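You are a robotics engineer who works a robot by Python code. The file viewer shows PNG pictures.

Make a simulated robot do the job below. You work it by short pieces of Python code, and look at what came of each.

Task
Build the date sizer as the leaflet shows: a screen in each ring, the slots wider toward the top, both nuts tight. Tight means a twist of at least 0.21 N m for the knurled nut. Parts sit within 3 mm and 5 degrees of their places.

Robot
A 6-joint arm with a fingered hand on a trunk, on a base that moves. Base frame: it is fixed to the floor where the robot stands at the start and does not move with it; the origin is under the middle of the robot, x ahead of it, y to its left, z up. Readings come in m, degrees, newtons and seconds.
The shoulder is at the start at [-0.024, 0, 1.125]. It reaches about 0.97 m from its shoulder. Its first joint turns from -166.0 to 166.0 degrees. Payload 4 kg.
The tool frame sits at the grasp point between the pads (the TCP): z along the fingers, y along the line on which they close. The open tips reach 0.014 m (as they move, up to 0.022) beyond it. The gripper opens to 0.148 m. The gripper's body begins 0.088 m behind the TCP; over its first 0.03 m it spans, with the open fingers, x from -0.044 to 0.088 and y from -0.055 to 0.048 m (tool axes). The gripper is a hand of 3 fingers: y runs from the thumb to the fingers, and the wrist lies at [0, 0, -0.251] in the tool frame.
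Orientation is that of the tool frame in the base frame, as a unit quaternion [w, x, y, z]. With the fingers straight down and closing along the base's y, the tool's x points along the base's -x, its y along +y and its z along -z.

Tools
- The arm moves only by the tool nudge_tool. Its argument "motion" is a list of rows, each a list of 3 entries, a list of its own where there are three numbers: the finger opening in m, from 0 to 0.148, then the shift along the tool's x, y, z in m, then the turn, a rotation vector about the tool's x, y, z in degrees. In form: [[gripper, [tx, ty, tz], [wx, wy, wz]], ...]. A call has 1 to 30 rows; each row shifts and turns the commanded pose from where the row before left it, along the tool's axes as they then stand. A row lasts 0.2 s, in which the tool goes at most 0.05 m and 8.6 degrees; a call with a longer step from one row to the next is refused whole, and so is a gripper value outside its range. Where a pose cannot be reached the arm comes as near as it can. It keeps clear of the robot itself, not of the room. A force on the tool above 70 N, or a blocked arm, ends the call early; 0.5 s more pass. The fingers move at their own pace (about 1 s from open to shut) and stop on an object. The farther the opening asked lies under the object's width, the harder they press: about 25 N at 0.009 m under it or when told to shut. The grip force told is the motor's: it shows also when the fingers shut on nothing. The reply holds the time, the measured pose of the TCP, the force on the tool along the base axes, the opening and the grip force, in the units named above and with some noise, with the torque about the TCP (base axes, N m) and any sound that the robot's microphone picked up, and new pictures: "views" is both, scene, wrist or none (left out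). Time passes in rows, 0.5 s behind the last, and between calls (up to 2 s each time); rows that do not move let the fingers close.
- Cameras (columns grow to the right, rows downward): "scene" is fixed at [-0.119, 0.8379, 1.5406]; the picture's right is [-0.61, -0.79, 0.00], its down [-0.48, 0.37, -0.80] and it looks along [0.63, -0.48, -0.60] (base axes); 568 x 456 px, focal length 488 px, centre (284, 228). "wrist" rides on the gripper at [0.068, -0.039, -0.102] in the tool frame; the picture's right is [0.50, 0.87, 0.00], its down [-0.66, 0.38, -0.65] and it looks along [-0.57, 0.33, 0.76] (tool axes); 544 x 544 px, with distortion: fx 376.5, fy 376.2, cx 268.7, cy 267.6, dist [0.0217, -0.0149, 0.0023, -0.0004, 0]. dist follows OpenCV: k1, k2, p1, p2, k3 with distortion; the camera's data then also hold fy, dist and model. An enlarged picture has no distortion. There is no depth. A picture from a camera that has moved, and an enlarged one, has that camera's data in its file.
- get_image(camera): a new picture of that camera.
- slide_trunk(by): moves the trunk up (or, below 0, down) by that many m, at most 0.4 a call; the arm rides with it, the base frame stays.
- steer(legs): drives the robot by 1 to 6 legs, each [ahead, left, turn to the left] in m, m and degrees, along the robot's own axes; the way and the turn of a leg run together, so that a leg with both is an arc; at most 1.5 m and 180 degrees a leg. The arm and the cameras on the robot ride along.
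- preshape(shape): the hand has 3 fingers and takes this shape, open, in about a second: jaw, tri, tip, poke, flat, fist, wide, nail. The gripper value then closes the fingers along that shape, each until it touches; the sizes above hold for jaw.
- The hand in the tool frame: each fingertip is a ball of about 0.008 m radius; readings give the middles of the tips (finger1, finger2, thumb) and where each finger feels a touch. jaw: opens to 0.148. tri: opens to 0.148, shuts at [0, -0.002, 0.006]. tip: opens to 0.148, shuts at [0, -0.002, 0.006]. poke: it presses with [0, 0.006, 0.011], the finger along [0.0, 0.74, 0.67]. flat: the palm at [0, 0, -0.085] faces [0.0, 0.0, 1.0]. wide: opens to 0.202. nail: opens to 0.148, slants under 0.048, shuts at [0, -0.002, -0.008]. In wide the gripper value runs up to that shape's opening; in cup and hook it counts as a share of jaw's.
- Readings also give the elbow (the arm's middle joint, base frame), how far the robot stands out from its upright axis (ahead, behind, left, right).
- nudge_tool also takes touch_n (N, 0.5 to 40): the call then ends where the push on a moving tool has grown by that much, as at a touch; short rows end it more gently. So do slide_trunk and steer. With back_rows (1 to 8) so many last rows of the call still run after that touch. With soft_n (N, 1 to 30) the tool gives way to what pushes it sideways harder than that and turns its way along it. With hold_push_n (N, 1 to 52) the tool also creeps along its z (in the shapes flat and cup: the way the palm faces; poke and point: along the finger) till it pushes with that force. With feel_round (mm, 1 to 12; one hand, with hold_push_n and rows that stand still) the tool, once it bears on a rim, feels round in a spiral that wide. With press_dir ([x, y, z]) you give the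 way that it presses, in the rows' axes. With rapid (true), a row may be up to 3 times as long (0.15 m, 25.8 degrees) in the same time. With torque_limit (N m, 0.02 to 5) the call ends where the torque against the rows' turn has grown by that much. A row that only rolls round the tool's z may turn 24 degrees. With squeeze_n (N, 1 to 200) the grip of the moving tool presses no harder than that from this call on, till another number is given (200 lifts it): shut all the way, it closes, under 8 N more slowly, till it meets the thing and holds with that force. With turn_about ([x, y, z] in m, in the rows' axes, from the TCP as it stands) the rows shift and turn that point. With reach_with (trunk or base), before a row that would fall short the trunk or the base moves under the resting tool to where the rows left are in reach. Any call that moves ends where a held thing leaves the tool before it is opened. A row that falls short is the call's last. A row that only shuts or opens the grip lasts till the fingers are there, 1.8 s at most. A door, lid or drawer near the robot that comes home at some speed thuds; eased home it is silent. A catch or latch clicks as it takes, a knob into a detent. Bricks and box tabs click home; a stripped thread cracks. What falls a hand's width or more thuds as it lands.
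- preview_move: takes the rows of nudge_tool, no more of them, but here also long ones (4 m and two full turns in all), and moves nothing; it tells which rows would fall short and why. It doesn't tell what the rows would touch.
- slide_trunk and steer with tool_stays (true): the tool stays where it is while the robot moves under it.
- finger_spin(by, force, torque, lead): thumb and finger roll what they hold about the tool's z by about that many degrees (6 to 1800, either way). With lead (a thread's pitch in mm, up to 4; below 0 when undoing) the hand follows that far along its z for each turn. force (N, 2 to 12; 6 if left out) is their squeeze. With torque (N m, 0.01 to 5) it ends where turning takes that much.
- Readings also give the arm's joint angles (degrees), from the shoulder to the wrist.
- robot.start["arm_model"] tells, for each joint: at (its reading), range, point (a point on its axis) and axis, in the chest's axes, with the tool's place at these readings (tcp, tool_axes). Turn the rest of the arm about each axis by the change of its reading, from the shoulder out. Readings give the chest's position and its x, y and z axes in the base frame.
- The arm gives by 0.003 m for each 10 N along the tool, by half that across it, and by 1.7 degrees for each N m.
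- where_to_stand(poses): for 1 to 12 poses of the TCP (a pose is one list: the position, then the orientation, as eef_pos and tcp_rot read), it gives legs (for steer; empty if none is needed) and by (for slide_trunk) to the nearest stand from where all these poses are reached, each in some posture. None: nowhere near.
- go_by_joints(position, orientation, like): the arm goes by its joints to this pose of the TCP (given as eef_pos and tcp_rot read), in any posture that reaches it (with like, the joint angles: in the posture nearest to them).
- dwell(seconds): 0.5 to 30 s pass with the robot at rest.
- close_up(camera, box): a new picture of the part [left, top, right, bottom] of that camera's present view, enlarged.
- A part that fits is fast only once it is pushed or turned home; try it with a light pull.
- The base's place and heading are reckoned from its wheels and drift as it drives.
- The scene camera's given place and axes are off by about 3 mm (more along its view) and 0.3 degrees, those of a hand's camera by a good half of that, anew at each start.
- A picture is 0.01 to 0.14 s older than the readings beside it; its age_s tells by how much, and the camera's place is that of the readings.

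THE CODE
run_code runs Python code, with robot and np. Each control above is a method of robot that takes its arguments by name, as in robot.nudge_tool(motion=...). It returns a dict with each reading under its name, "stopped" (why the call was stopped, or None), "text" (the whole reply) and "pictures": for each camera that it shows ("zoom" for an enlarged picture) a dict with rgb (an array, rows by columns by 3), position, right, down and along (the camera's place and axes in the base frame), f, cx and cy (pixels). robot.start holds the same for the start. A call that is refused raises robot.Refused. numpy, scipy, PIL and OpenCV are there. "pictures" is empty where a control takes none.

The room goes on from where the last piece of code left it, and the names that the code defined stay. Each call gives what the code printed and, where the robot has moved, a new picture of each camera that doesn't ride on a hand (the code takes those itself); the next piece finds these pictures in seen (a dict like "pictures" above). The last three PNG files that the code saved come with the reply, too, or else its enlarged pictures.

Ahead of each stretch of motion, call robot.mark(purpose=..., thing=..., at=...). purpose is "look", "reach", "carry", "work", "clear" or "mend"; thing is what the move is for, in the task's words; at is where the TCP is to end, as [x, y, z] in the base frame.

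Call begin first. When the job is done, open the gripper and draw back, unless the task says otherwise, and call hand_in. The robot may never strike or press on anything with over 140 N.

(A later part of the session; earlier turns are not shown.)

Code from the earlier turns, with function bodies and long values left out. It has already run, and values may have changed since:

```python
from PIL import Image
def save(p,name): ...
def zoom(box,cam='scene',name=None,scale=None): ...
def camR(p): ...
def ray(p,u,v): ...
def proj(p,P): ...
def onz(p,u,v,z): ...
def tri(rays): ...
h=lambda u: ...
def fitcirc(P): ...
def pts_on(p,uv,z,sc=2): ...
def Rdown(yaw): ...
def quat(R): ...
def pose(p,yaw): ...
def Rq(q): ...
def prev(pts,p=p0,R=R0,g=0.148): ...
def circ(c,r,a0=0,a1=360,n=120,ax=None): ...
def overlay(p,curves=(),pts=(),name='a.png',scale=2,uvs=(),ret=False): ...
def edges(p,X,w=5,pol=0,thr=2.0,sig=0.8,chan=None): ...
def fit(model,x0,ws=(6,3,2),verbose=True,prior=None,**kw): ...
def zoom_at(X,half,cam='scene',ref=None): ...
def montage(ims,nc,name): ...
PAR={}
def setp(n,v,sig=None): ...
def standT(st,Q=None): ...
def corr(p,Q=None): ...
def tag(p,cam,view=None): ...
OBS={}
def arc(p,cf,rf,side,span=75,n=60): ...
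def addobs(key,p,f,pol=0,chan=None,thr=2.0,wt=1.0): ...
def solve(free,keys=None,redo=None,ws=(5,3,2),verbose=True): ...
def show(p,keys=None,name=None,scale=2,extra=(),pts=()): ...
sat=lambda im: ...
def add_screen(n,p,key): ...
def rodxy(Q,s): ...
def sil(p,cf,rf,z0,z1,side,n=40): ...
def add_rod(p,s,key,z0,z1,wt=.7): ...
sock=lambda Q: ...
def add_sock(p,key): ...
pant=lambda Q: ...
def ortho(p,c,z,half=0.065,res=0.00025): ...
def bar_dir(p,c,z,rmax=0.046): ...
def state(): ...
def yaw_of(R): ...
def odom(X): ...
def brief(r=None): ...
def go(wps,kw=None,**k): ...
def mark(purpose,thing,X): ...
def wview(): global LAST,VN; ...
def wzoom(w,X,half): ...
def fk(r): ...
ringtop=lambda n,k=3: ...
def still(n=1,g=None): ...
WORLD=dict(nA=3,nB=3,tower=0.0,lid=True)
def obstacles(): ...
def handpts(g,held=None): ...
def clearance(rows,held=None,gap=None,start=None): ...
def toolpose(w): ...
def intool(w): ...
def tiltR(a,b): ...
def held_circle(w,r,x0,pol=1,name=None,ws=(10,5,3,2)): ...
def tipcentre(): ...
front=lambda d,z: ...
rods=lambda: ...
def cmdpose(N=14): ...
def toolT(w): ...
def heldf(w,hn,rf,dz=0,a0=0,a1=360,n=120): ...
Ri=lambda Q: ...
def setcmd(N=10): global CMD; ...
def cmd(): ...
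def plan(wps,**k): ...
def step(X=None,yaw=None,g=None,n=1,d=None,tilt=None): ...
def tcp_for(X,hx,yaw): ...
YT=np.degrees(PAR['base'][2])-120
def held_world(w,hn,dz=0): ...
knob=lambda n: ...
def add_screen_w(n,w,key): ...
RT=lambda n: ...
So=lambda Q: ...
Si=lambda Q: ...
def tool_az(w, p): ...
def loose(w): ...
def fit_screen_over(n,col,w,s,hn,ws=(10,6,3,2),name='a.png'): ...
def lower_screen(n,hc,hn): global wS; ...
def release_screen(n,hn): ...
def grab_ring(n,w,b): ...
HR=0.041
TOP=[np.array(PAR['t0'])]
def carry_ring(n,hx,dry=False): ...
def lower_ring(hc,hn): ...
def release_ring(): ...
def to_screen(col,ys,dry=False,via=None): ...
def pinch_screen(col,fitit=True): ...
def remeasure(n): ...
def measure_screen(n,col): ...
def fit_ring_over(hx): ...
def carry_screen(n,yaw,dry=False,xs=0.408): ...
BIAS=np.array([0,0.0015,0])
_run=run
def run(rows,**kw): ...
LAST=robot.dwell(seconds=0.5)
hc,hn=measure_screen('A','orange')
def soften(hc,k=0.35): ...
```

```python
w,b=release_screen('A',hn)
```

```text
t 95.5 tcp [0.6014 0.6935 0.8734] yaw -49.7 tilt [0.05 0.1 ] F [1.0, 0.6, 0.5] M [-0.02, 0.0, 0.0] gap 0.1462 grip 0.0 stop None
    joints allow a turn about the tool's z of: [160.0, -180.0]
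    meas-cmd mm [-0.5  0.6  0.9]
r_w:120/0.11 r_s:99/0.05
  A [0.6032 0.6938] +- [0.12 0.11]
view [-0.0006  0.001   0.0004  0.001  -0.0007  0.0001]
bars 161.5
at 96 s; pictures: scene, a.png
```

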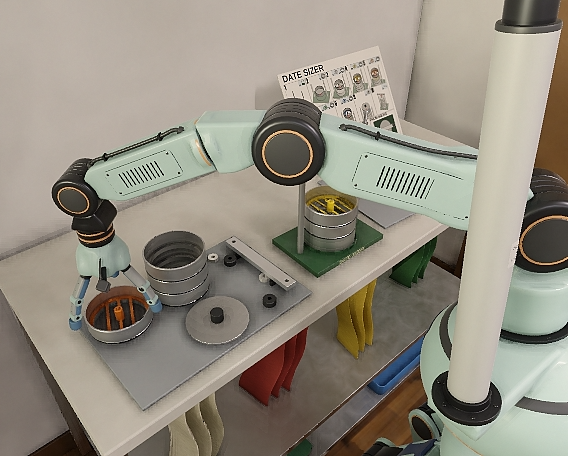

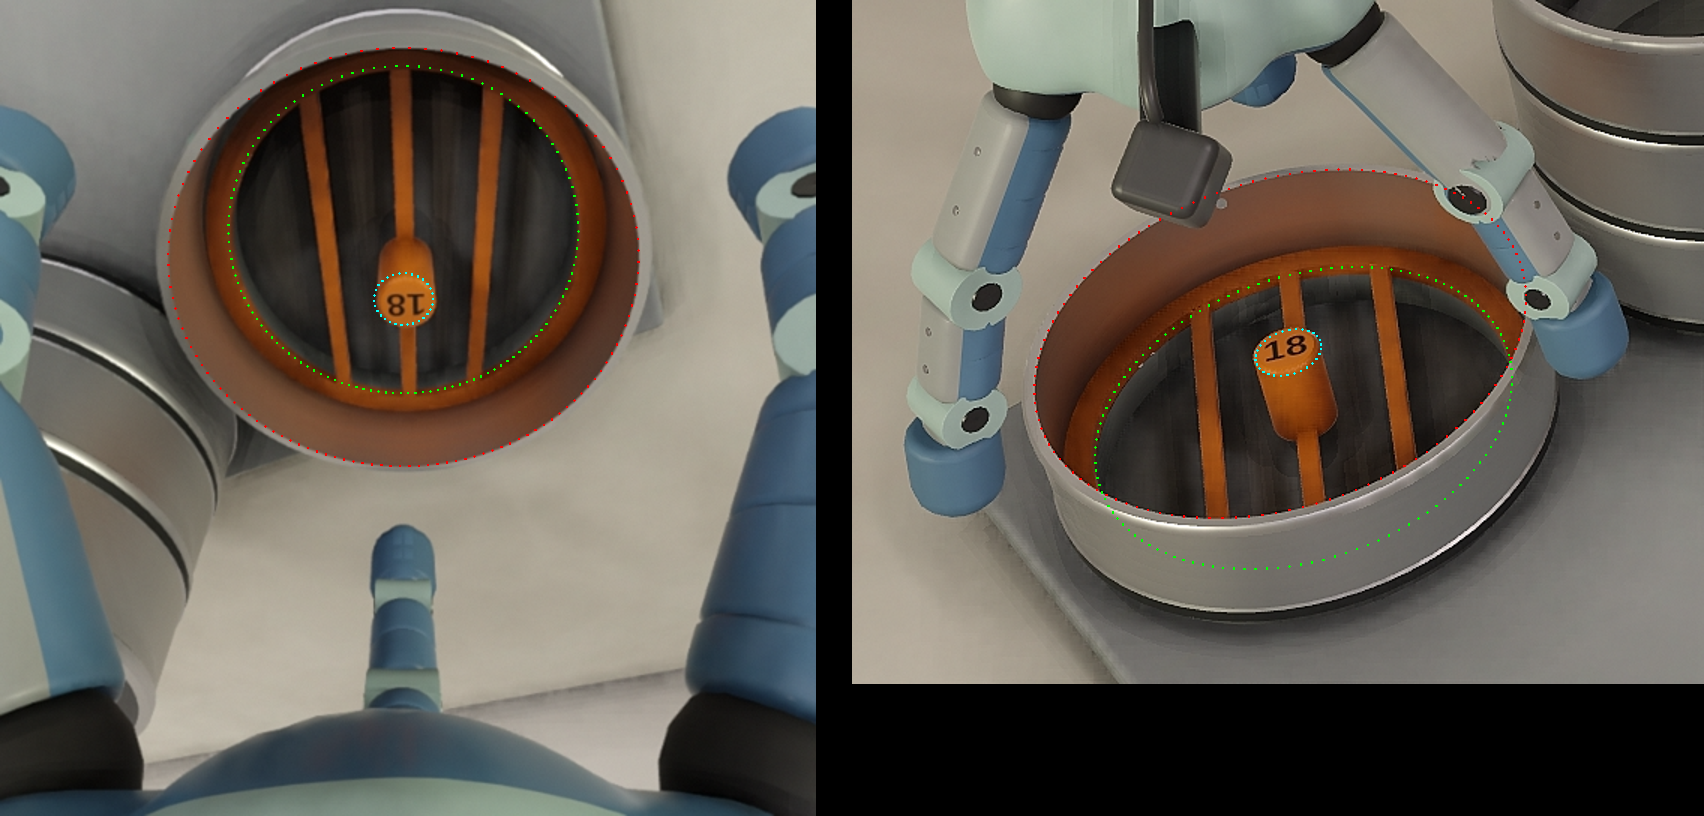

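```python
def grab_ring(n,w,b,lo=-90):
    a=RT(n); yaw=((b-30-lo)%180)+lo; pc=cmd()[0]; p=pc+PAR[w['view']][:3]; e=np.array([a[0],a[1],a[2]-.0055])-p
    print('yaw',yaw); mark('reach','ring with its screen',a-[0,0,.0055])
    rows=plan([(pc+[e[0],e[1],e[2]*.4],yaw,.146),(pc+e,yaw,.144)],v=.018,acc=.01,blend=.005)
    print(clearance(rows))
    run(rows+still(1,0.0)+still(1,0.0),squeeze_n=15); print(LAST['fingertips'],tipcentre())
    w2_=wview(); x=held_circle(w2_,PAR['pd'][1],[-.001,0,-.0055,0,0])
    s=tag(zoom_at(a,44),'scene')
    montage([overlay(intool(w2_),[circ(x[:3],.0594,ax=tiltR(*x[3:]))],scale=1.5,ret=True),overlay(corr(s),[circ(a,.0594)],scale=1.5,ret=True)],2,'a.png')
    return x
hx=grab_ring('A',w,b)
carry_ring('A',hx,dry=True)
```

```text
yaw -48.5
{'A': 0.005, 'B': 0.033, 'lid': 0.045}
t 98.5 tcp [0.6039 0.6934 0.8405] yaw -48.5 tilt [0.15 0.06] F [0.1, 0.2, 0.5] M [-0.05, 0.01, -0.01] gap 0.1196 grip 15.0 stop None
    mean force: [0.2, -0.33, -0.08]
    touch: [[0.0555, 0.0305, 0.0057], [-0.0514, 0.0298, 0.0065], [0.0006, -0.0617, 0.0029]]
    joints allow a turn about the tool's z of: [160.0, -170.0]
    meas-cmd mm [0.1 0.6 0.6]
[[0.0595, 0.0343, 0.0062], [-0.0565, 0.0333, 0.0061], [0.0007, -0.0694, 0.0059]] (array([ 0.0018, -0.0015]), np.float64(0.06790318180893602))
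fit [-0.0003 -0.0014 -0.0051  0.0027 -0.0021] n 180 inl 180 med 0.06
  tilt deg [ 0.1548 -0.1224]
26 {'rodL': 0.018, 'rodR': 0.024, 'B': 0.007, 'tower': 0.005} every row is in reach
fingertips at the last pose, as now bent (base frame): [[0.511, 0.25, 0.958], [0.613, 0.195, 0.958], [0.516, 0.132, 0.958]]
at 99 s; pictures: scene, a.png
```

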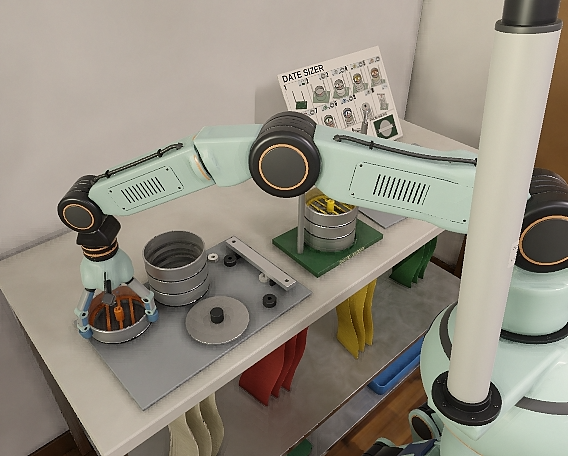

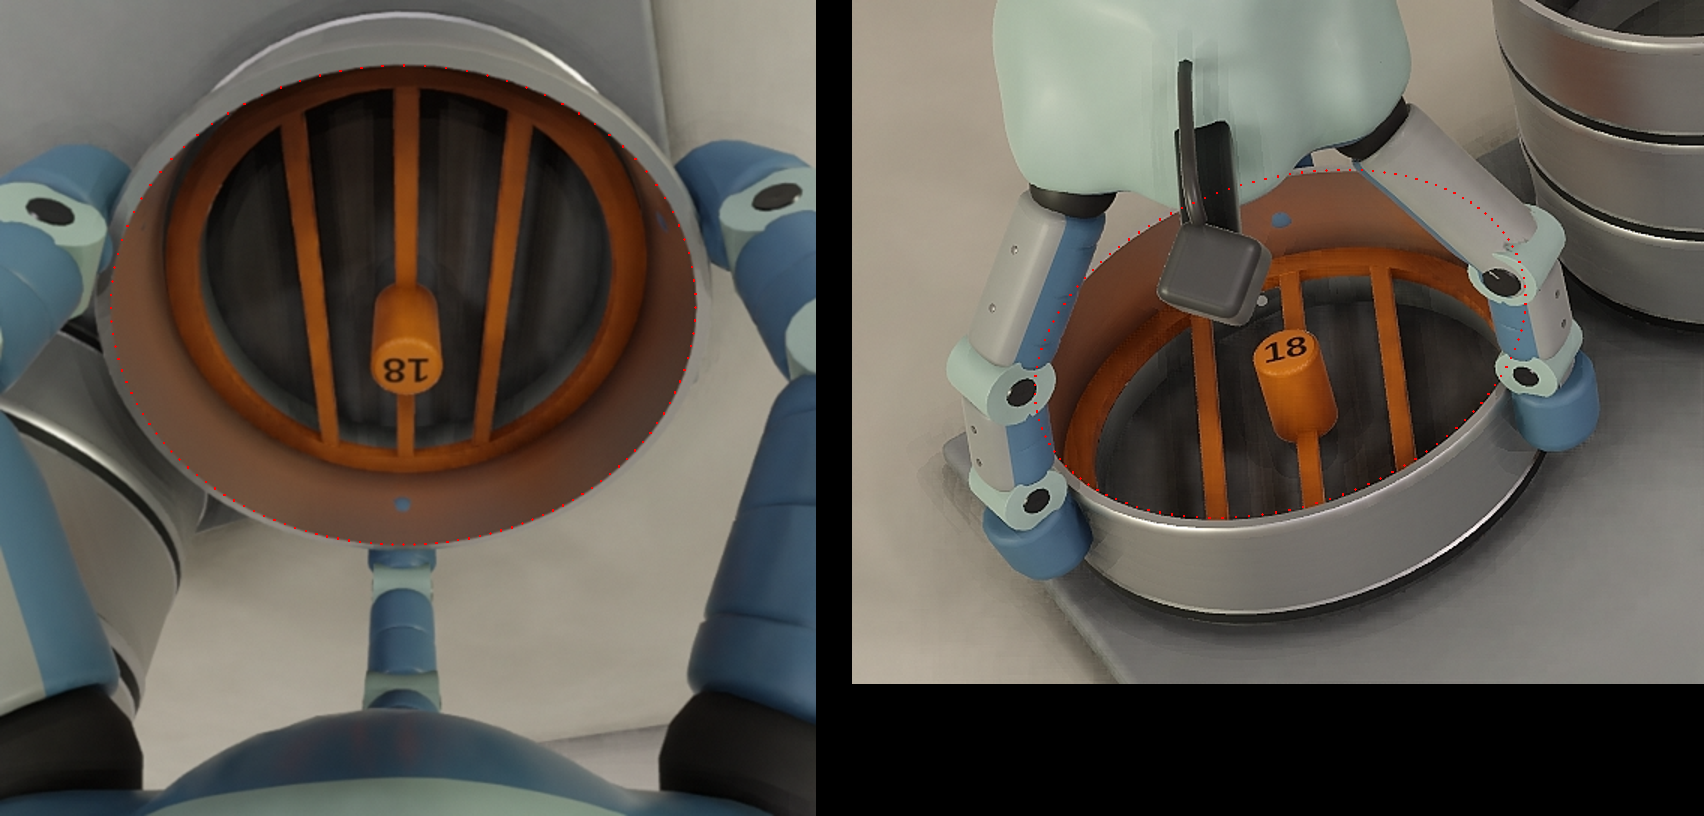

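```python
def aim():
    d=PAR['base'][:2]-TOP[-1][:2]; L=np.linalg.norm(d); return TOP[-1]+np.r_[d*min(1,.0008/max(L,1e-9)),0]
def carry_ring(n,hx,dry=False,lift=(0,0),zl=None,mid=(0.425,0.42),fd=0.135):
    top=aim(); T=tcp_for(top+[0,0,HR+0.007],hx,YT); p,R=cmd(); y0=yaw_of(R)
    zf=T[2]+0.016; zl=zl or p[2]+0.04; zm=max(zl,zl*.35+zf*.65)
    pre=step(d=[0,0,.003])+step(d=[0,0,.008]); st=(p+[0,0,.011],R)
    WORLD['n'+n]-=1
    f=front(fd,zf)+(T-np.r_[PAR['base'][:2],0])*[1,1,0]
    rows=pre+plan([((p[0]+lift[0],p[1]+lift[1],zl),y0),((*mid,zm),None),(f,YT),(T+[0,0,.015],YT),(T,YT)],blend=[.025,.12,.075,.014],v=.043,acc=.02,vend=.008,start=st)+still(1)
    print(len(rows),clearance(rows[2:],held=(.0625,.037),gap=.12,start=st),robot.preview_move(motion=rows[:30])['text'][:200])
    if dry: WORLD['n'+n]+=1; return
    mark('carry','ring with its screen',T-[0,0,.014]); run(rows); print(LAST['fingertips'])
def lower_ring(hc,hn):
    e=aim()-hc; tot=e[2]-0.008; z0=state()[0][2]
    mark('carry','ring with its screen',state()[0]+[e[0],e[1],tot])
    run(step(d=[e[0],e[1],-.002])+step(d=[0,0,tot+.002-.007],n=6),touch_n=6)
    print('went down',state()[0][2]-z0,'expected',tot)
    w=wview(); x=held_circle(w,PAR['pd'][1],PAR[hn]); p,R=toolpose(w); print('rim',p+R@x[:3],'step',p+R@x[:3]-TOP[-1])
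    s=tag(zoom_at(state()[0]-[0,0,.015],40),'scene'); Image.fromarray(s['rgb']).resize((1136,912),Image.LANCZOS).save('a.png')
    return x
carry_ring('A',hx,lift=(-.07,0.0),zl=0.965,mid=(0.415,0.45)); hc,hn=fit_ring_over(hx)
```

```text
25 {'rodL': 0.018, 'rodR': 0.023, 'B': 0.012, 'tower': 0.006} every row is in reach
fingertips at the last pose, as now bent (base frame): [[0.511, 0.249, 0.959], [0.613, 0.194, 0.959], [0.516, 0.131, 0.959]]
t 103.6 tcp [0.5487 0.1949 0.9647] yaw -27.9 tilt [ 0.11 -0.03] F [0.4, 0.4, -1.1] M [0.04, 0.02, 0.02] gap 0.1194 grip 14.8 stop None
    touch: [[0.0555, 0.0311, 0.0059], [-0.0522, 0.032, 0.0067], [0.0003, -0.0625, 0.0033]]
    joints allow a turn about the tool's z of: [230.0, -110.0]
    meas-cmd mm [-1.   0.3 -0.4]
[[0.0595, 0.0343, 0.0062], [-0.0562, 0.0333, 0.0059], [0.0, -0.066, 0.0063]]
h35w:191/0.06 h35s:127/0.08
  h35 [-0.0002 -0.0004 -0.0051  0.0038 -0.0014] +- [0.04 0.05 0.07 1.58 1.65]
view [ 0.0008  0.0001 -0.0004  0.0017  0.0005  0.    ] ring bottom [0.549  0.1952 0.9275] tilt [-0.0022  0.0046] offset mm [-0.3764  1.2105  5.2985]
at 104 s; pictures: scene, a.png
```

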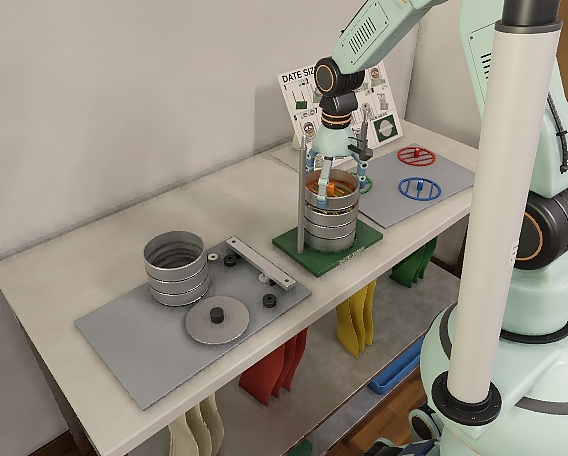

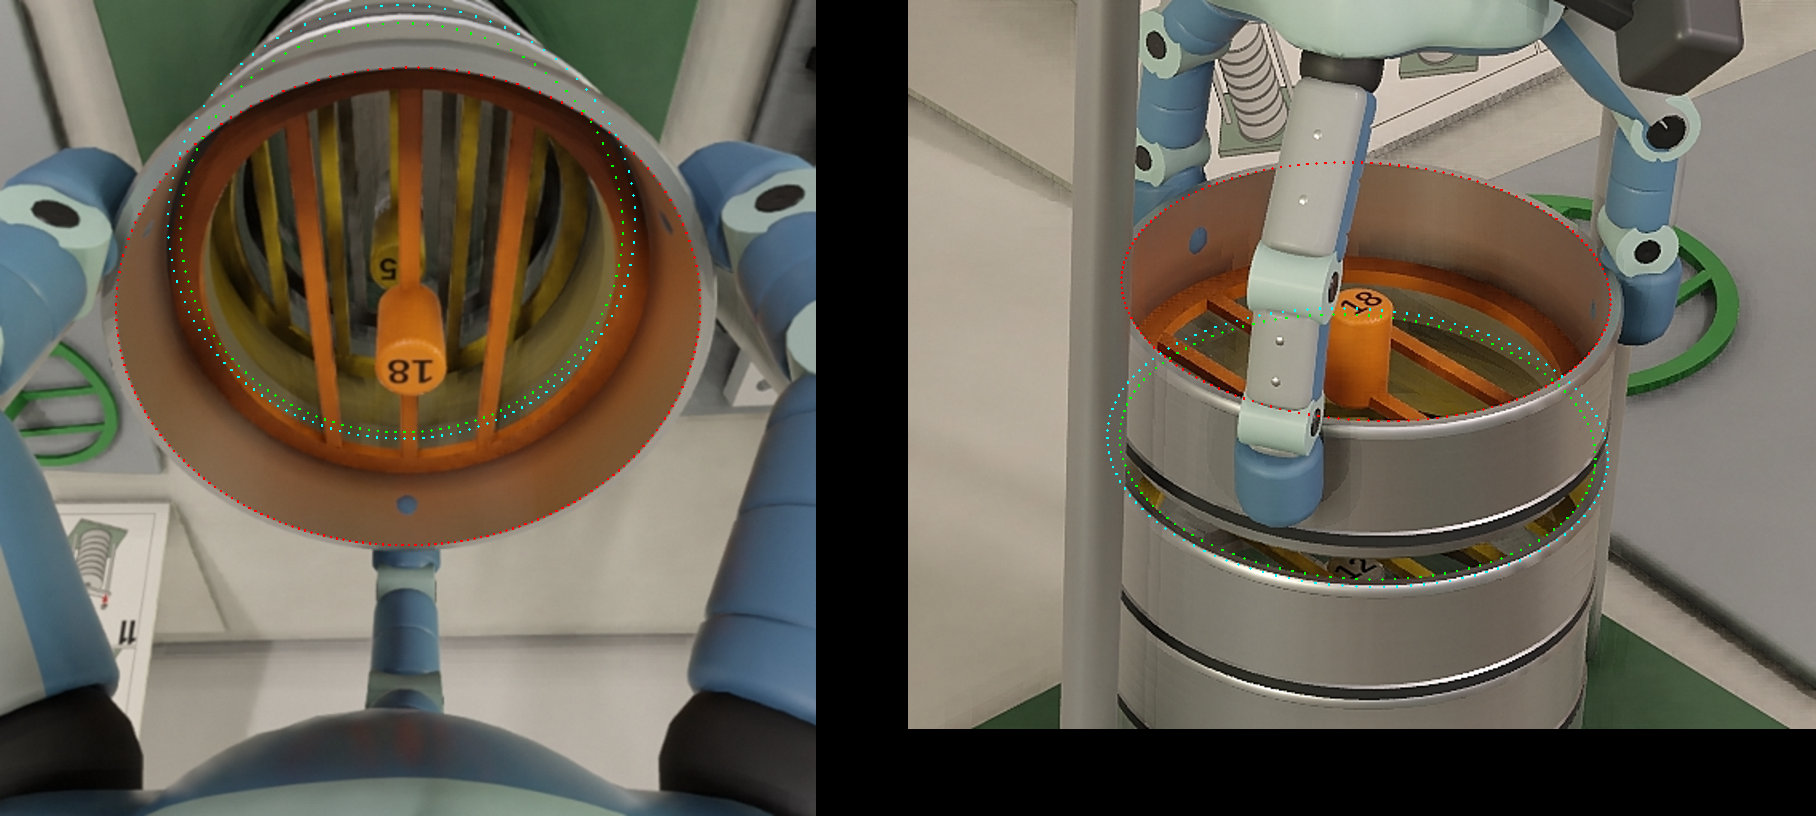

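```python
hx=lower_ring(soften(hc,0.8),hn)
```

```text
t 105.5 tcp [0.5495 0.1946 0.9505] yaw -27.9 tilt [ 0.2  -0.17] F [0.0, -0.3, 1.7] M [0.01, 0.02, 0.0] gap 0.1191 grip 15.0 stop stopped in row 7: the force on the tool changed by as much as was asked; the commanded pose now lies on the row's line, as far along as the tool got
    touch: [[0.0551, 0.0318, 0.0058], [-0.052, 0.0321, 0.0058], [0.0009, -0.0616, 0.0039]]
    joints allow a turn about the tool's z of: [230.0, -110.0]
    stopped in row 7: the force on the tool changed by as much as was asked; the commanded pose now lies on the row's line, as far along as the tool got
    meas-cmd mm [-0.4  1.  -1.8]
went down -0.01419999999999999 expected -0.013298496913645812
fit [-0.0002 -0.0001 -0.0053  0.0048 -0.0011] n 189 inl 189 med 0.07
  tilt deg [ 0.2769 -0.0614]
rim [0.5499 0.193  0.9572] step [ 0.0006 -0.001   0.0351]
at 106 s; pictures: scene, a.png
```

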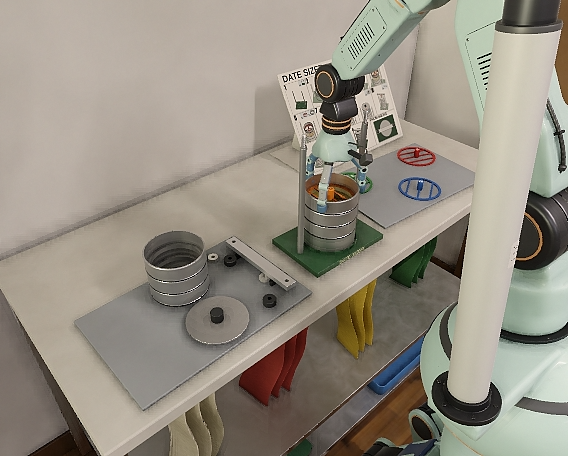

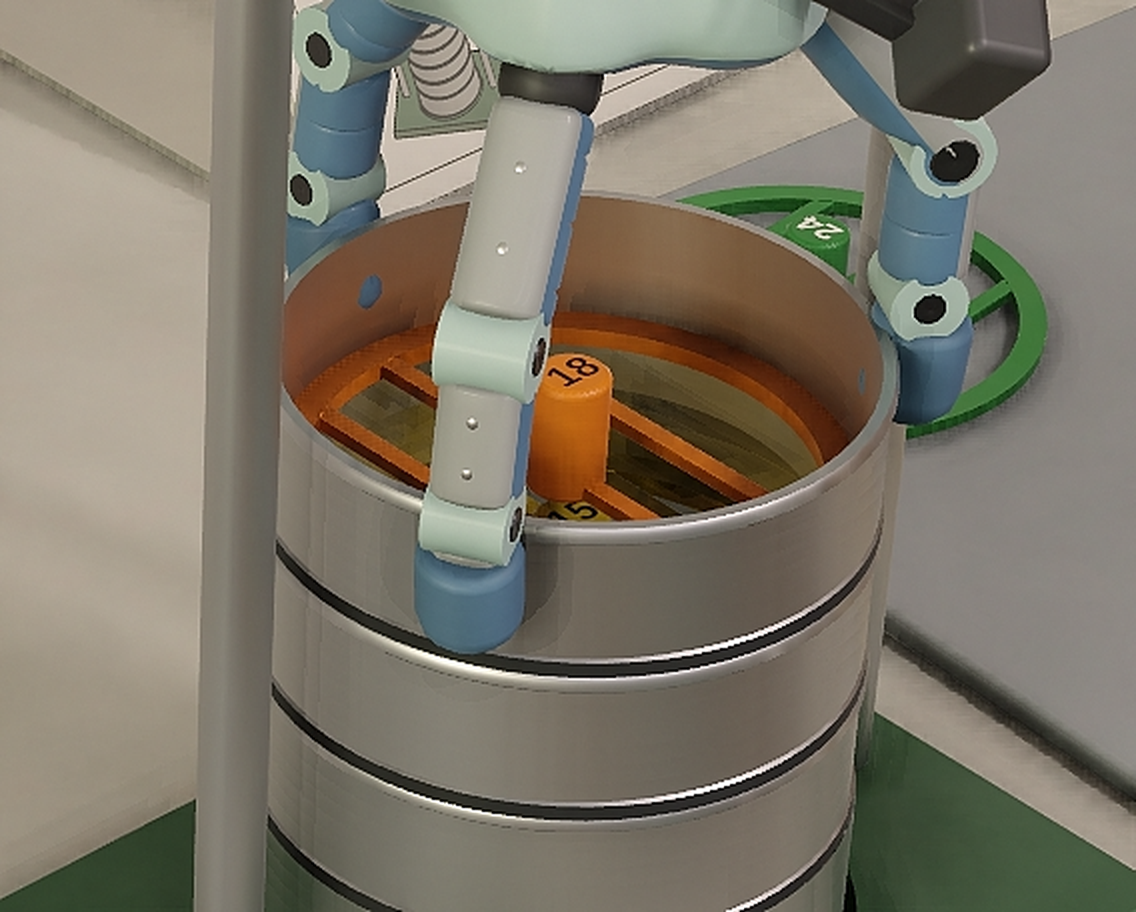

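```python
release_ring()
p,_=cmd(); zu=p[2]+0.038
rows=plan([((p[0],p[1],zu),YT,0.142),(front(0.125,zu+.003),YT,0.11),((0.45,0.0,0.95),None,0.05),((0.60,-0.16,0.895),25,0.038)],blend=[.015,.07,.12])
print(len(rows),clearance(rows),robot.preview_move(motion=rows[:30])['text'][:200])
```

```text
t 106.7 tcp [0.5496 0.1946 0.9503] yaw -27.9 tilt [ 0.2  -0.17] F [0.1, 0.9, 0.2] M [-0.02, 0.01, 0.04] gap 0.1429 grip 0.0 stop None
    mean force: [-0.28, -0.19, 0.39]
    joints allow a turn about the tool's z of: [230.0, -110.0]
    meas-cmd mm [-0.3  1.  -2. ]
t3w:200/0.07 t3s:162/0.08
  t3 [ 0.5495  0.1937  0.9561  0.0001 -0.0003] +- [0.45 0.46 0.4  1.66 1.53]
view [-0.0004  0.0006 -0.0012  0.0011  0.0008  0.0003] step mm [ 0.1527 -0.2994 33.9311] tilt [ 0.0075 -0.0145] bars 2.5
16 {'rodL': 0.025, 'rodR': 0.027, 'tower': 0.002} every row is in reach
fingertips at the last pose, as now bent (base frame): [[0.518, -0.156, 0.889], [0.642, -0.099, 0.889], [0.63, -0.235, 0.889]]
at 107 s; pictures: scene, a.png
```

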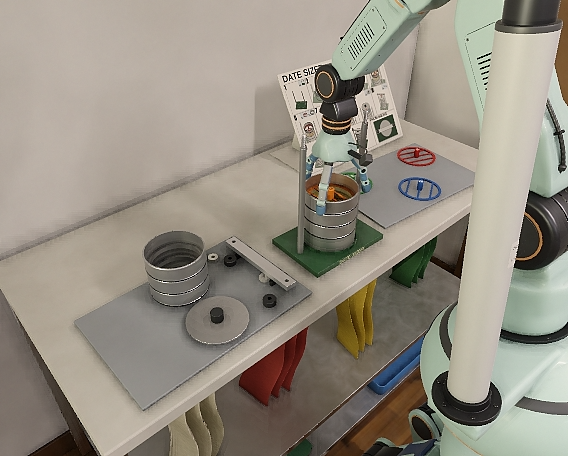

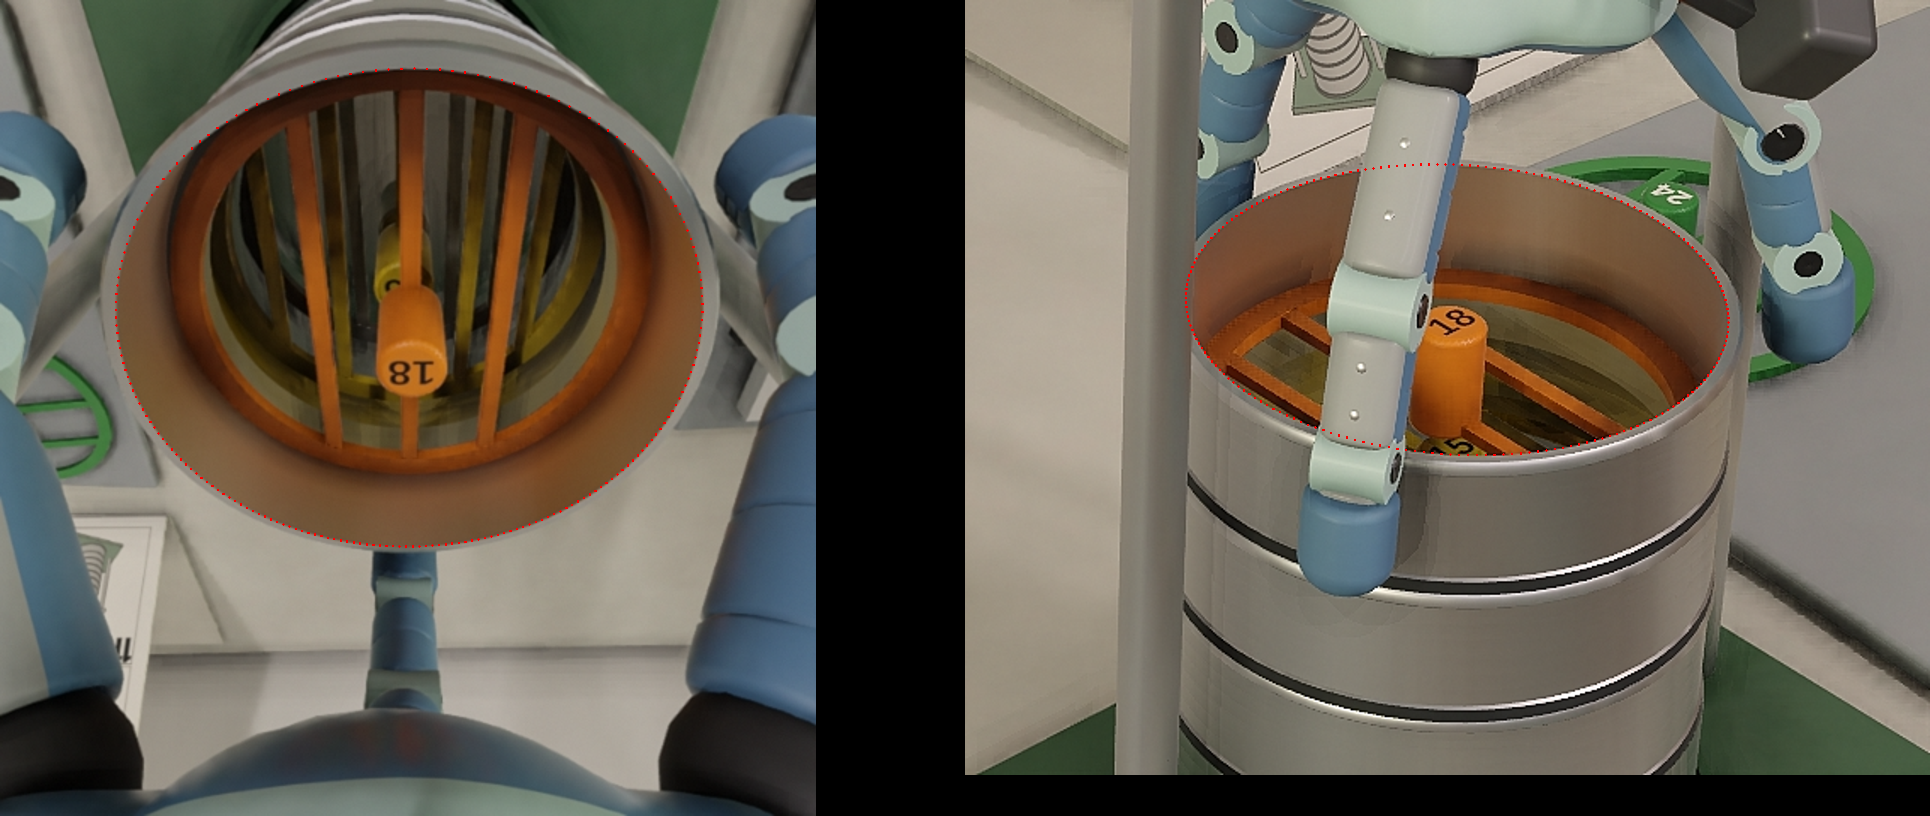

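```python
rows=plan([((p[0],p[1],zu),YT,0.142),(front(0.125,zu+.003),YT,0.11),((0.45,0.0,0.95),None,0.05),((0.665,-0.19,0.885),35,0.038)],blend=[.015,.07,.12])
pv=robot.preview_move(motion=rows[:30])['text']; print(len(rows),clearance(rows),pv[:100]); assert pv.startswith('every')
mark('reach','red screen',(*PAR['red'],0.827)); run(rows)
LAST=robot.steer(legs=[[0.01,-0.115,0]])
setp('st2',PAR['st1'],[.005,.005,.01]); STAND='st2'; setcmd(14); brief(); print(LAST['robot x, y, heading'],LAST['joint angles'])
w=wview(); c=PAR['red']
overlay(corr(w),[circ((*PAR[n],.808),.0582) for n in('red','green','blue')],name='a.png')
```

```text
18 {'rodL': 0.025, 'rodR': 0.027, 'tower': 0.002} every row is in reach
fingertips at the last pose, as now bent (base frame): [[0.583, -0.2, 0.879], 
t 110.7 tcp [ 0.6642 -0.1907  0.8838] yaw 34.9 tilt [-0.14  0.07] F [1.0, -0.5, -0.5] M [-0.01, 0.02, 0.03] gap 0.0384 grip 0.1 stop None
    joints allow a turn about the tool's z of: [330.0, -10.0]
    meas-cmd mm [-0.8 -0.7 -1.2]
t 112.7 tcp [ 0.6721 -0.3072  0.8836] yaw 34.5 tilt [-0.29  0.15] F [0.2, 0.1, 0.5] M [0.05, -0.03, 0.0] gap 0.0384 grip 0.1 stop None
[0.1432, 0.082, -0.1] [35.3, 57.1, 0.0, 53.9, 4.7, 62.7, -162.0]
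at 113 s; pictures: scene, a.png
```

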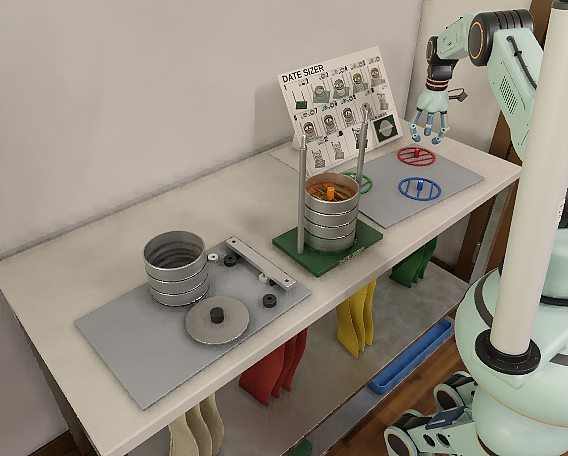

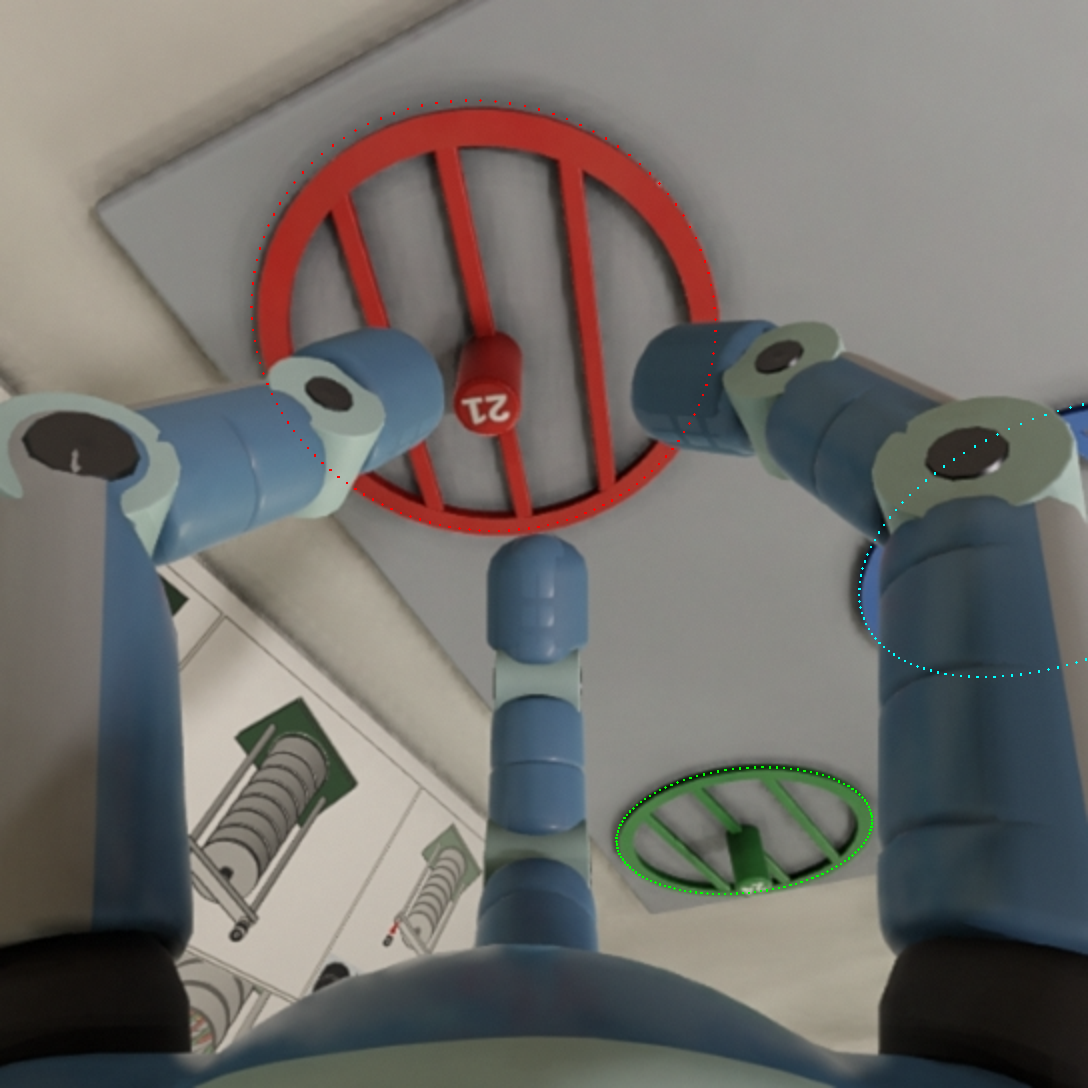

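```python
add_screen_w('red',w,'w40r'); wg=wzoom(w,(*PAR['green'],.81),75); add_screen('green',wg,'w40g'); v40=w['view']
ks=[k for k in OBS if k.startswith('w40')]
setp(v40,np.zeros(6),[.0004]*3+[.0015]*3)
solve(['st2',v40],keys=ks,ws=(8,4,2)); print(PAR[v40],PAR['st1'])
c=PAR['red']; zg=PAR['zt'][0]+0.0225
mark('reach','red screen',(*c,zg))
go([((*c,0.86),42.5,.037),((*c,zg+.005),42.5,.036)],v=.03,blend=.018); 
pinch_screen('red')
```

```text
w40rit:52/0.09 w40rot:94/0.19 w40got:60/0.12 w40git:54/0.24 w40gob:57/0.38
  st2 [0.0026 0.0016 0.0012] +- [0.95 0.44 1.53]
[ 0.     -0.     -0.0003 -0.0014  0.0008 -0.    ] [0.0022 0.0034 0.001 ]
t 114.1 tcp [ 0.6907 -0.2988  0.8312] yaw 42.3 tilt [-0.15  0.07] F [0.3, 0.6, -0.7] M [0.02, -0.02, 0.04] gap 0.0376 grip 0.1 stop None
    joints allow a turn about the tool's z of: [340.0, 0.0]
    meas-cmd mm [-0.8 -0.2 -1. ]
qit:53/0.12 qot:92/0.09
view [ 0.0011  0.0004 -0.0008 -0.0002  0.0001 -0.0002]
corr [ 0.0015  0.0012 -0.0045]
t 116.0 tcp [ 0.6926 -0.2979  0.828 ] yaw 42.3 tilt [-0.15  0.07] F [0.3, -0.3, -0.4] M [-0.01, -0.03, 0.02] gap 0.0119 grip 9.7 stop None
    mean force: [-0.22, -0.21, 0.01]
    touch: [[0.0063, 0.0044, 0.0062], [-0.0073, 0.004, 0.0059], [-0.0003, -0.0076, 0.0062]]
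    joints allow a turn about the tool's z of: [340.0, 0.0]
    meas-cmd mm [-0.4 -0.5  0.2]
[[0.0116, 0.0061, 0.0055], [-0.0127, 0.0075, 0.0059], [-0.0002, -0.014, 0.0063]]
at 116 s; pictures: scene, a.png
```

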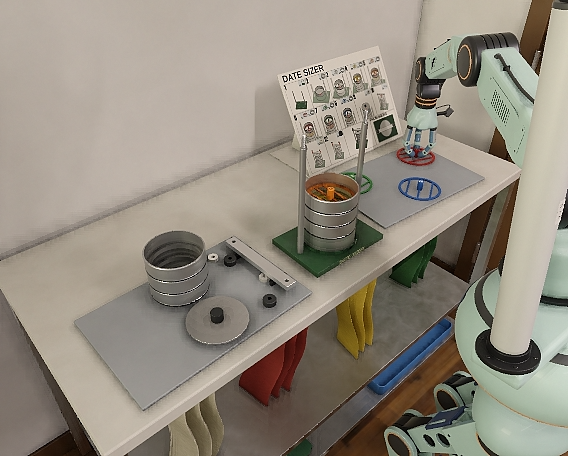

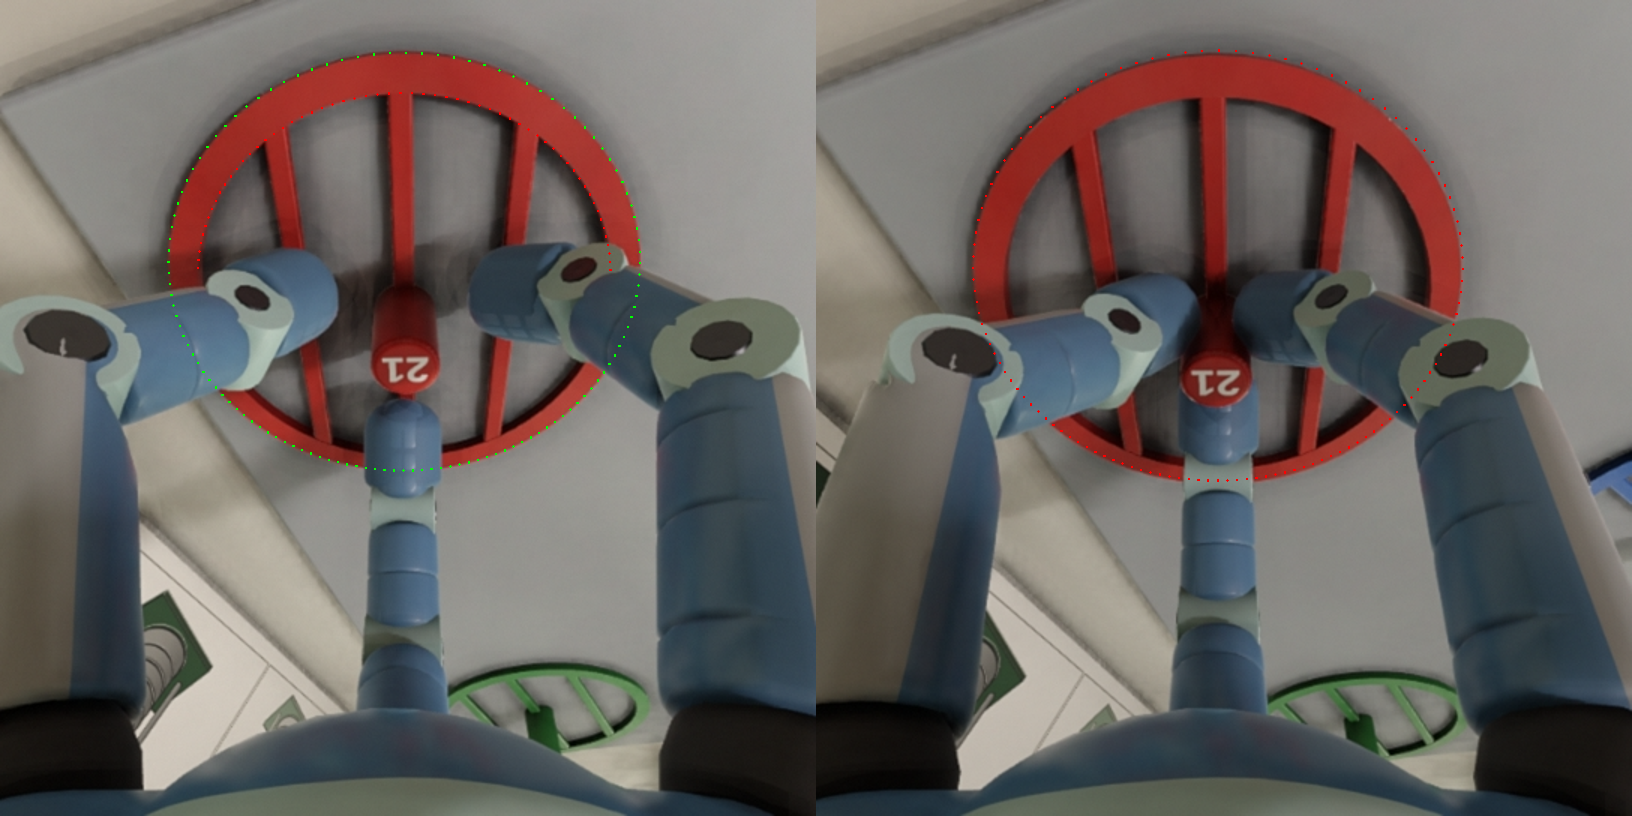

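```python
def carry_screen(n,yaw,dry=False,via=((0.43,0.03,0.92),(0.405,0.33,0.955))):
    p,_=cmd(); a=RT(n); zc=max(a[2]+0.052,0.885)
    T=a+[0,0,.031]-Rdown(yaw)@[-.001,0.0003,0]-BIAS
    rows=plan([((p[0],p[1],0.885),None)]+[(v,None) for v in via]+[((T[0],T[1],zc),yaw),(T,yaw)],blend=[.035]+[.14]*len(via)+[.02],v=.049)+still(1)
    pv=robot.preview_move(motion=rows[:30])['text']; print(len(rows),clearance(rows,held=(.0582,.0215),gap=.016),pv[:200])
    if dry: return
    assert pv.startswith('every')
    mark('carry','screen into ring',(a[0],a[1],a[2]-0.01)); run(rows); print(LAST['fingertips'])
BIAS=np.array([0,0.0008,0])
remeasure('B'); carry_screen('B',-30,dry=True)
```

```text
rm:120/0.06
  B [0.6173 0.5552] +- [0.12 0.1 ]
moved mm [-0.0083  0.0105]
27 {'B': 0.007, 'tower': 0.009} every row is in reach
fingertips at the last pose, as now bent (base frame): [[0.608, 0.564, 0.939], [0.628, 0.553, 0.939], [0.607, 0.541, 0.939]]
at 116 s; pictures: scene, 371_zoom.png
```

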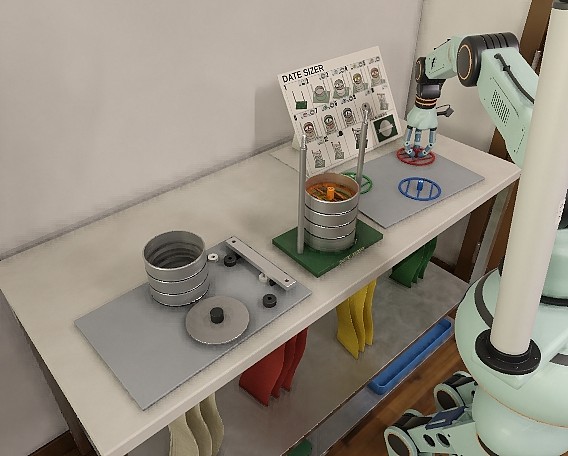

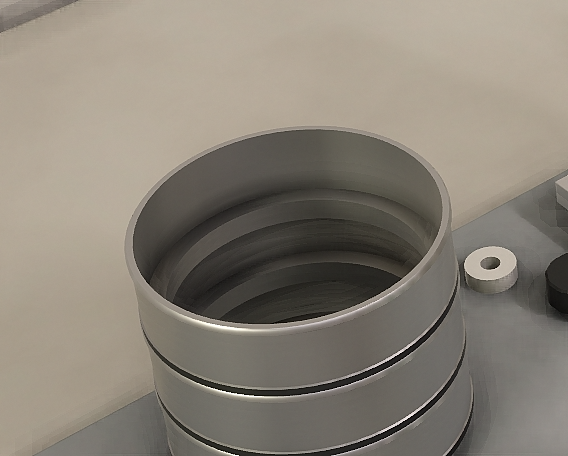

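```python
for via in (((0.41,0.04,0.95),(0.39,0.33,0.975)),((0.40,0.06,0.96),(0.39,0.33,0.98)),((0.43,0.03,0.99),(0.415,0.33,1.005))):
    carry_screen('B',-30,dry=True,via=via)
```

```text
28 {'B': 0.007, 'tower': 0.026} every row is in reach
fingertips at the last pose, as now bent (base frame): [[0.608, 0.563, 0.938], [0.628, 0.553, 0.938], [0.607, 0.541, 0.938]]
28 {'B': 0.007, 'tower': 0.03} every row is in reach
fingertips at the last pose, as now bent (base frame): [[0.608, 0.564, 0.939], [0.628, 0.553, 0.939], [0.607, 0.541, 0.939]]
28 {'rodL': 0.045, 'B': 0.007, 'tower': 0.019} every row is in reach
fingertips at the last pose, as now bent (base frame): [[0.608, 0.564, 0.938], [0.628, 0.553, 0.938], [0.607, 0.541, 0.938]]
at 116 s; pictures: scene
```

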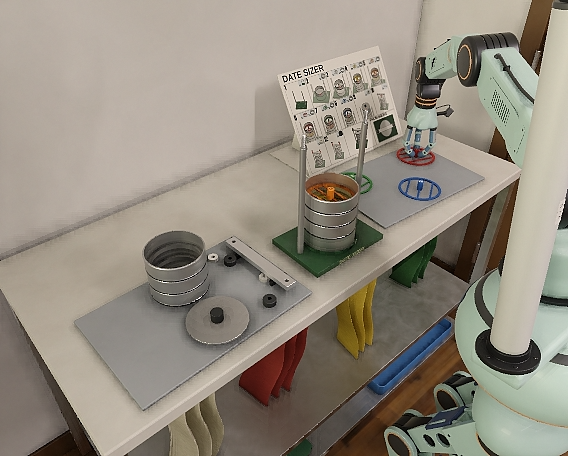

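```python
VIA=((0.41,0.04,0.95),(0.39,0.33,0.975))
carry_screen('B',-30,via=VIA)
hc,hn=measure_screen('B','red')
```

```text
28 {'B': 0.007, 'tower': 0.026} every row is in reach
fingertips at the last pose, as now bent (base frame): [[0.608, 0.563, 0.938], [0.628, 0.553, 0.938], [0.607, 0.541, 0.938]]
t 121.9 tcp [0.6141 0.5557 0.9442] yaw -29.8 tilt [0.09 0.33] F [1.5, -1.3, -0.4] M [0.03, 0.0, -0.04] gap 0.0127 grip 10.2 stop None
    touch: [[0.0061, 0.004, 0.0048], [-0.0072, 0.0045, 0.0061], [0.0005, -0.0081, 0.0052]]
    joints allow a turn about the tool's z of: [180.0, -150.0]
    meas-cmd mm [-2.2  1.  -0.6]
[[0.0116, 0.0058, 0.0049], [-0.0121, 0.007, 0.0052], [-0.0003, -0.0132, 0.0047]]
h41wi:57/0.17 h41wo:45/0.06 h41si:64/0.04 h41so:40/0.13 h41wn:50/0.44 h41wr:56/0.17
  h41 [-0.0026 -0.0011  0.018  -0.0027  0.0034] +- [0.07 0.07 0.22 3.14 2.94]
view [-0.0012  0.0026 -0.0002  0.0009  0.0003  0.0004] screen bottom [0.6164 0.5553 0.9231] tilt [0.4397 0.4154] offset mm [-0.927   0.0423  9.3216]
bars 0.0
at 122 s; pictures: scene, a.png
```

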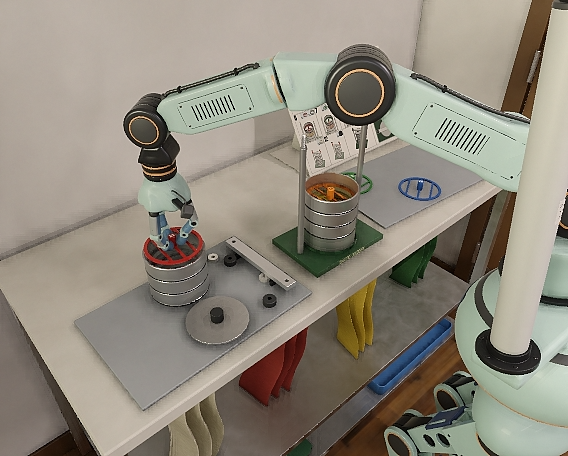

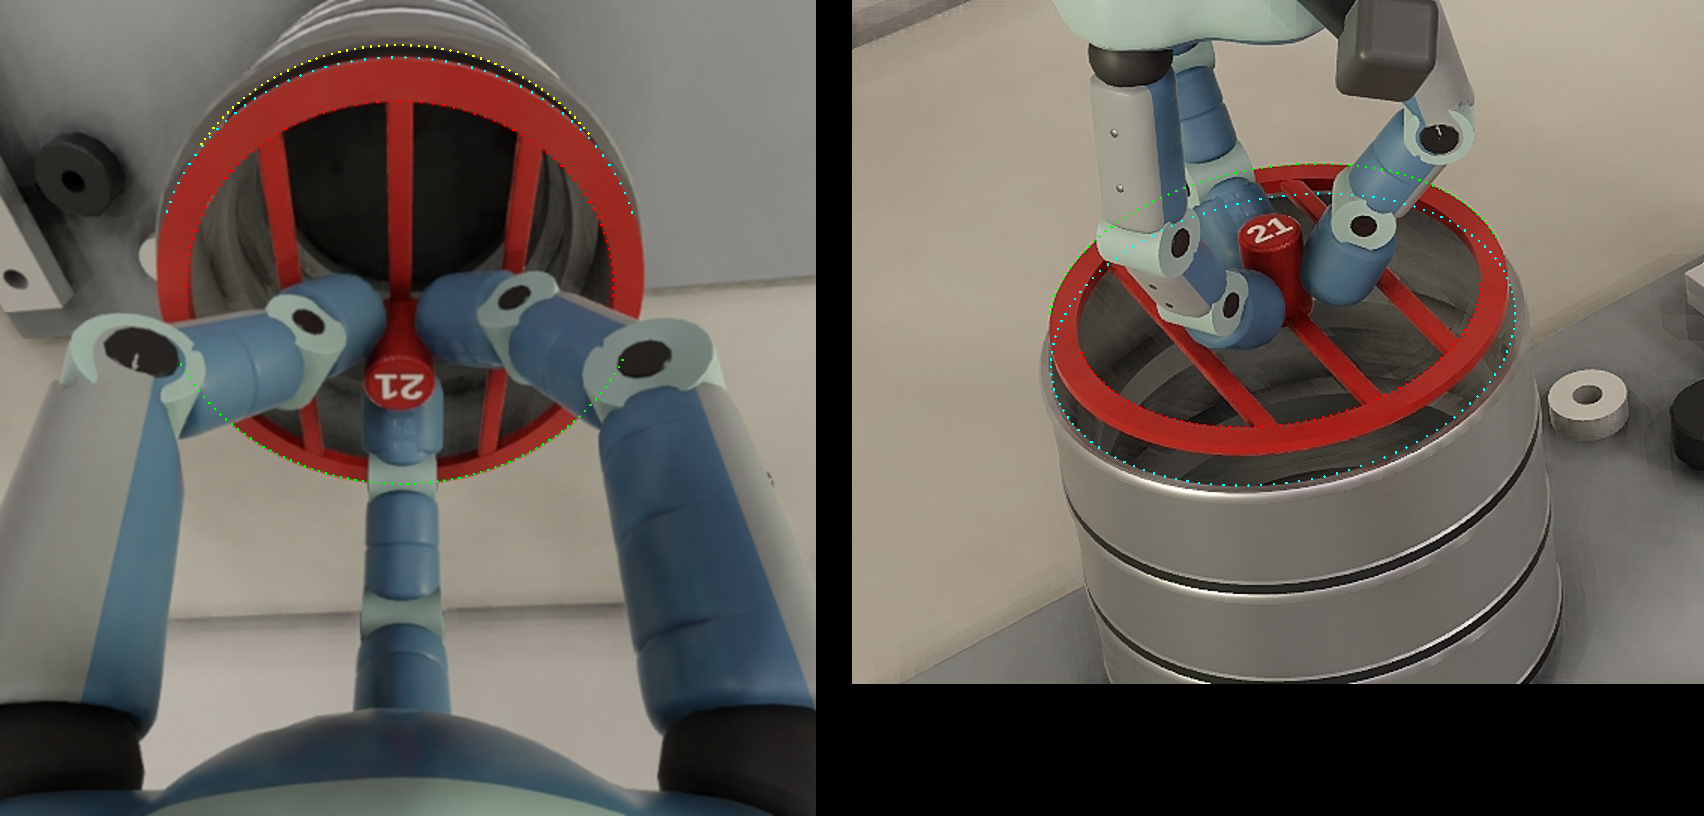

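```python
lower_screen('B',soften(hc,0.65),hn)
```

```text
t 125.0 tcp [0.6147 0.5543 0.9038] yaw -29.8 tilt [0.2 0.3] F [-0.1, -0.5, 2.7] M [0.0, -0.04, -0.02] gap 0.0118 grip 10.4 stop stopped in row 11: the force on the tool changed by as much as was asked; the commanded pose now lies on the row's line, as far along as the tool got
    touch: [[0.0059, 0.0032, 0.0047], [-0.0074, 0.0036, 0.0041], [0.0005, -0.0079, 0.0044]]
    joints allow a turn about the tool's z of: [180.0, -150.0]
    stopped in row 11: the force on the tool changed by as much as was asked; the commanded pose now lies on the row's line, as far along as the tool got
    meas-cmd mm [-1.4 -1.2  1.8]
went down -0.04039999999999999 expected -0.04032161713345925
at 125 s; pictures: scene, a.png
```

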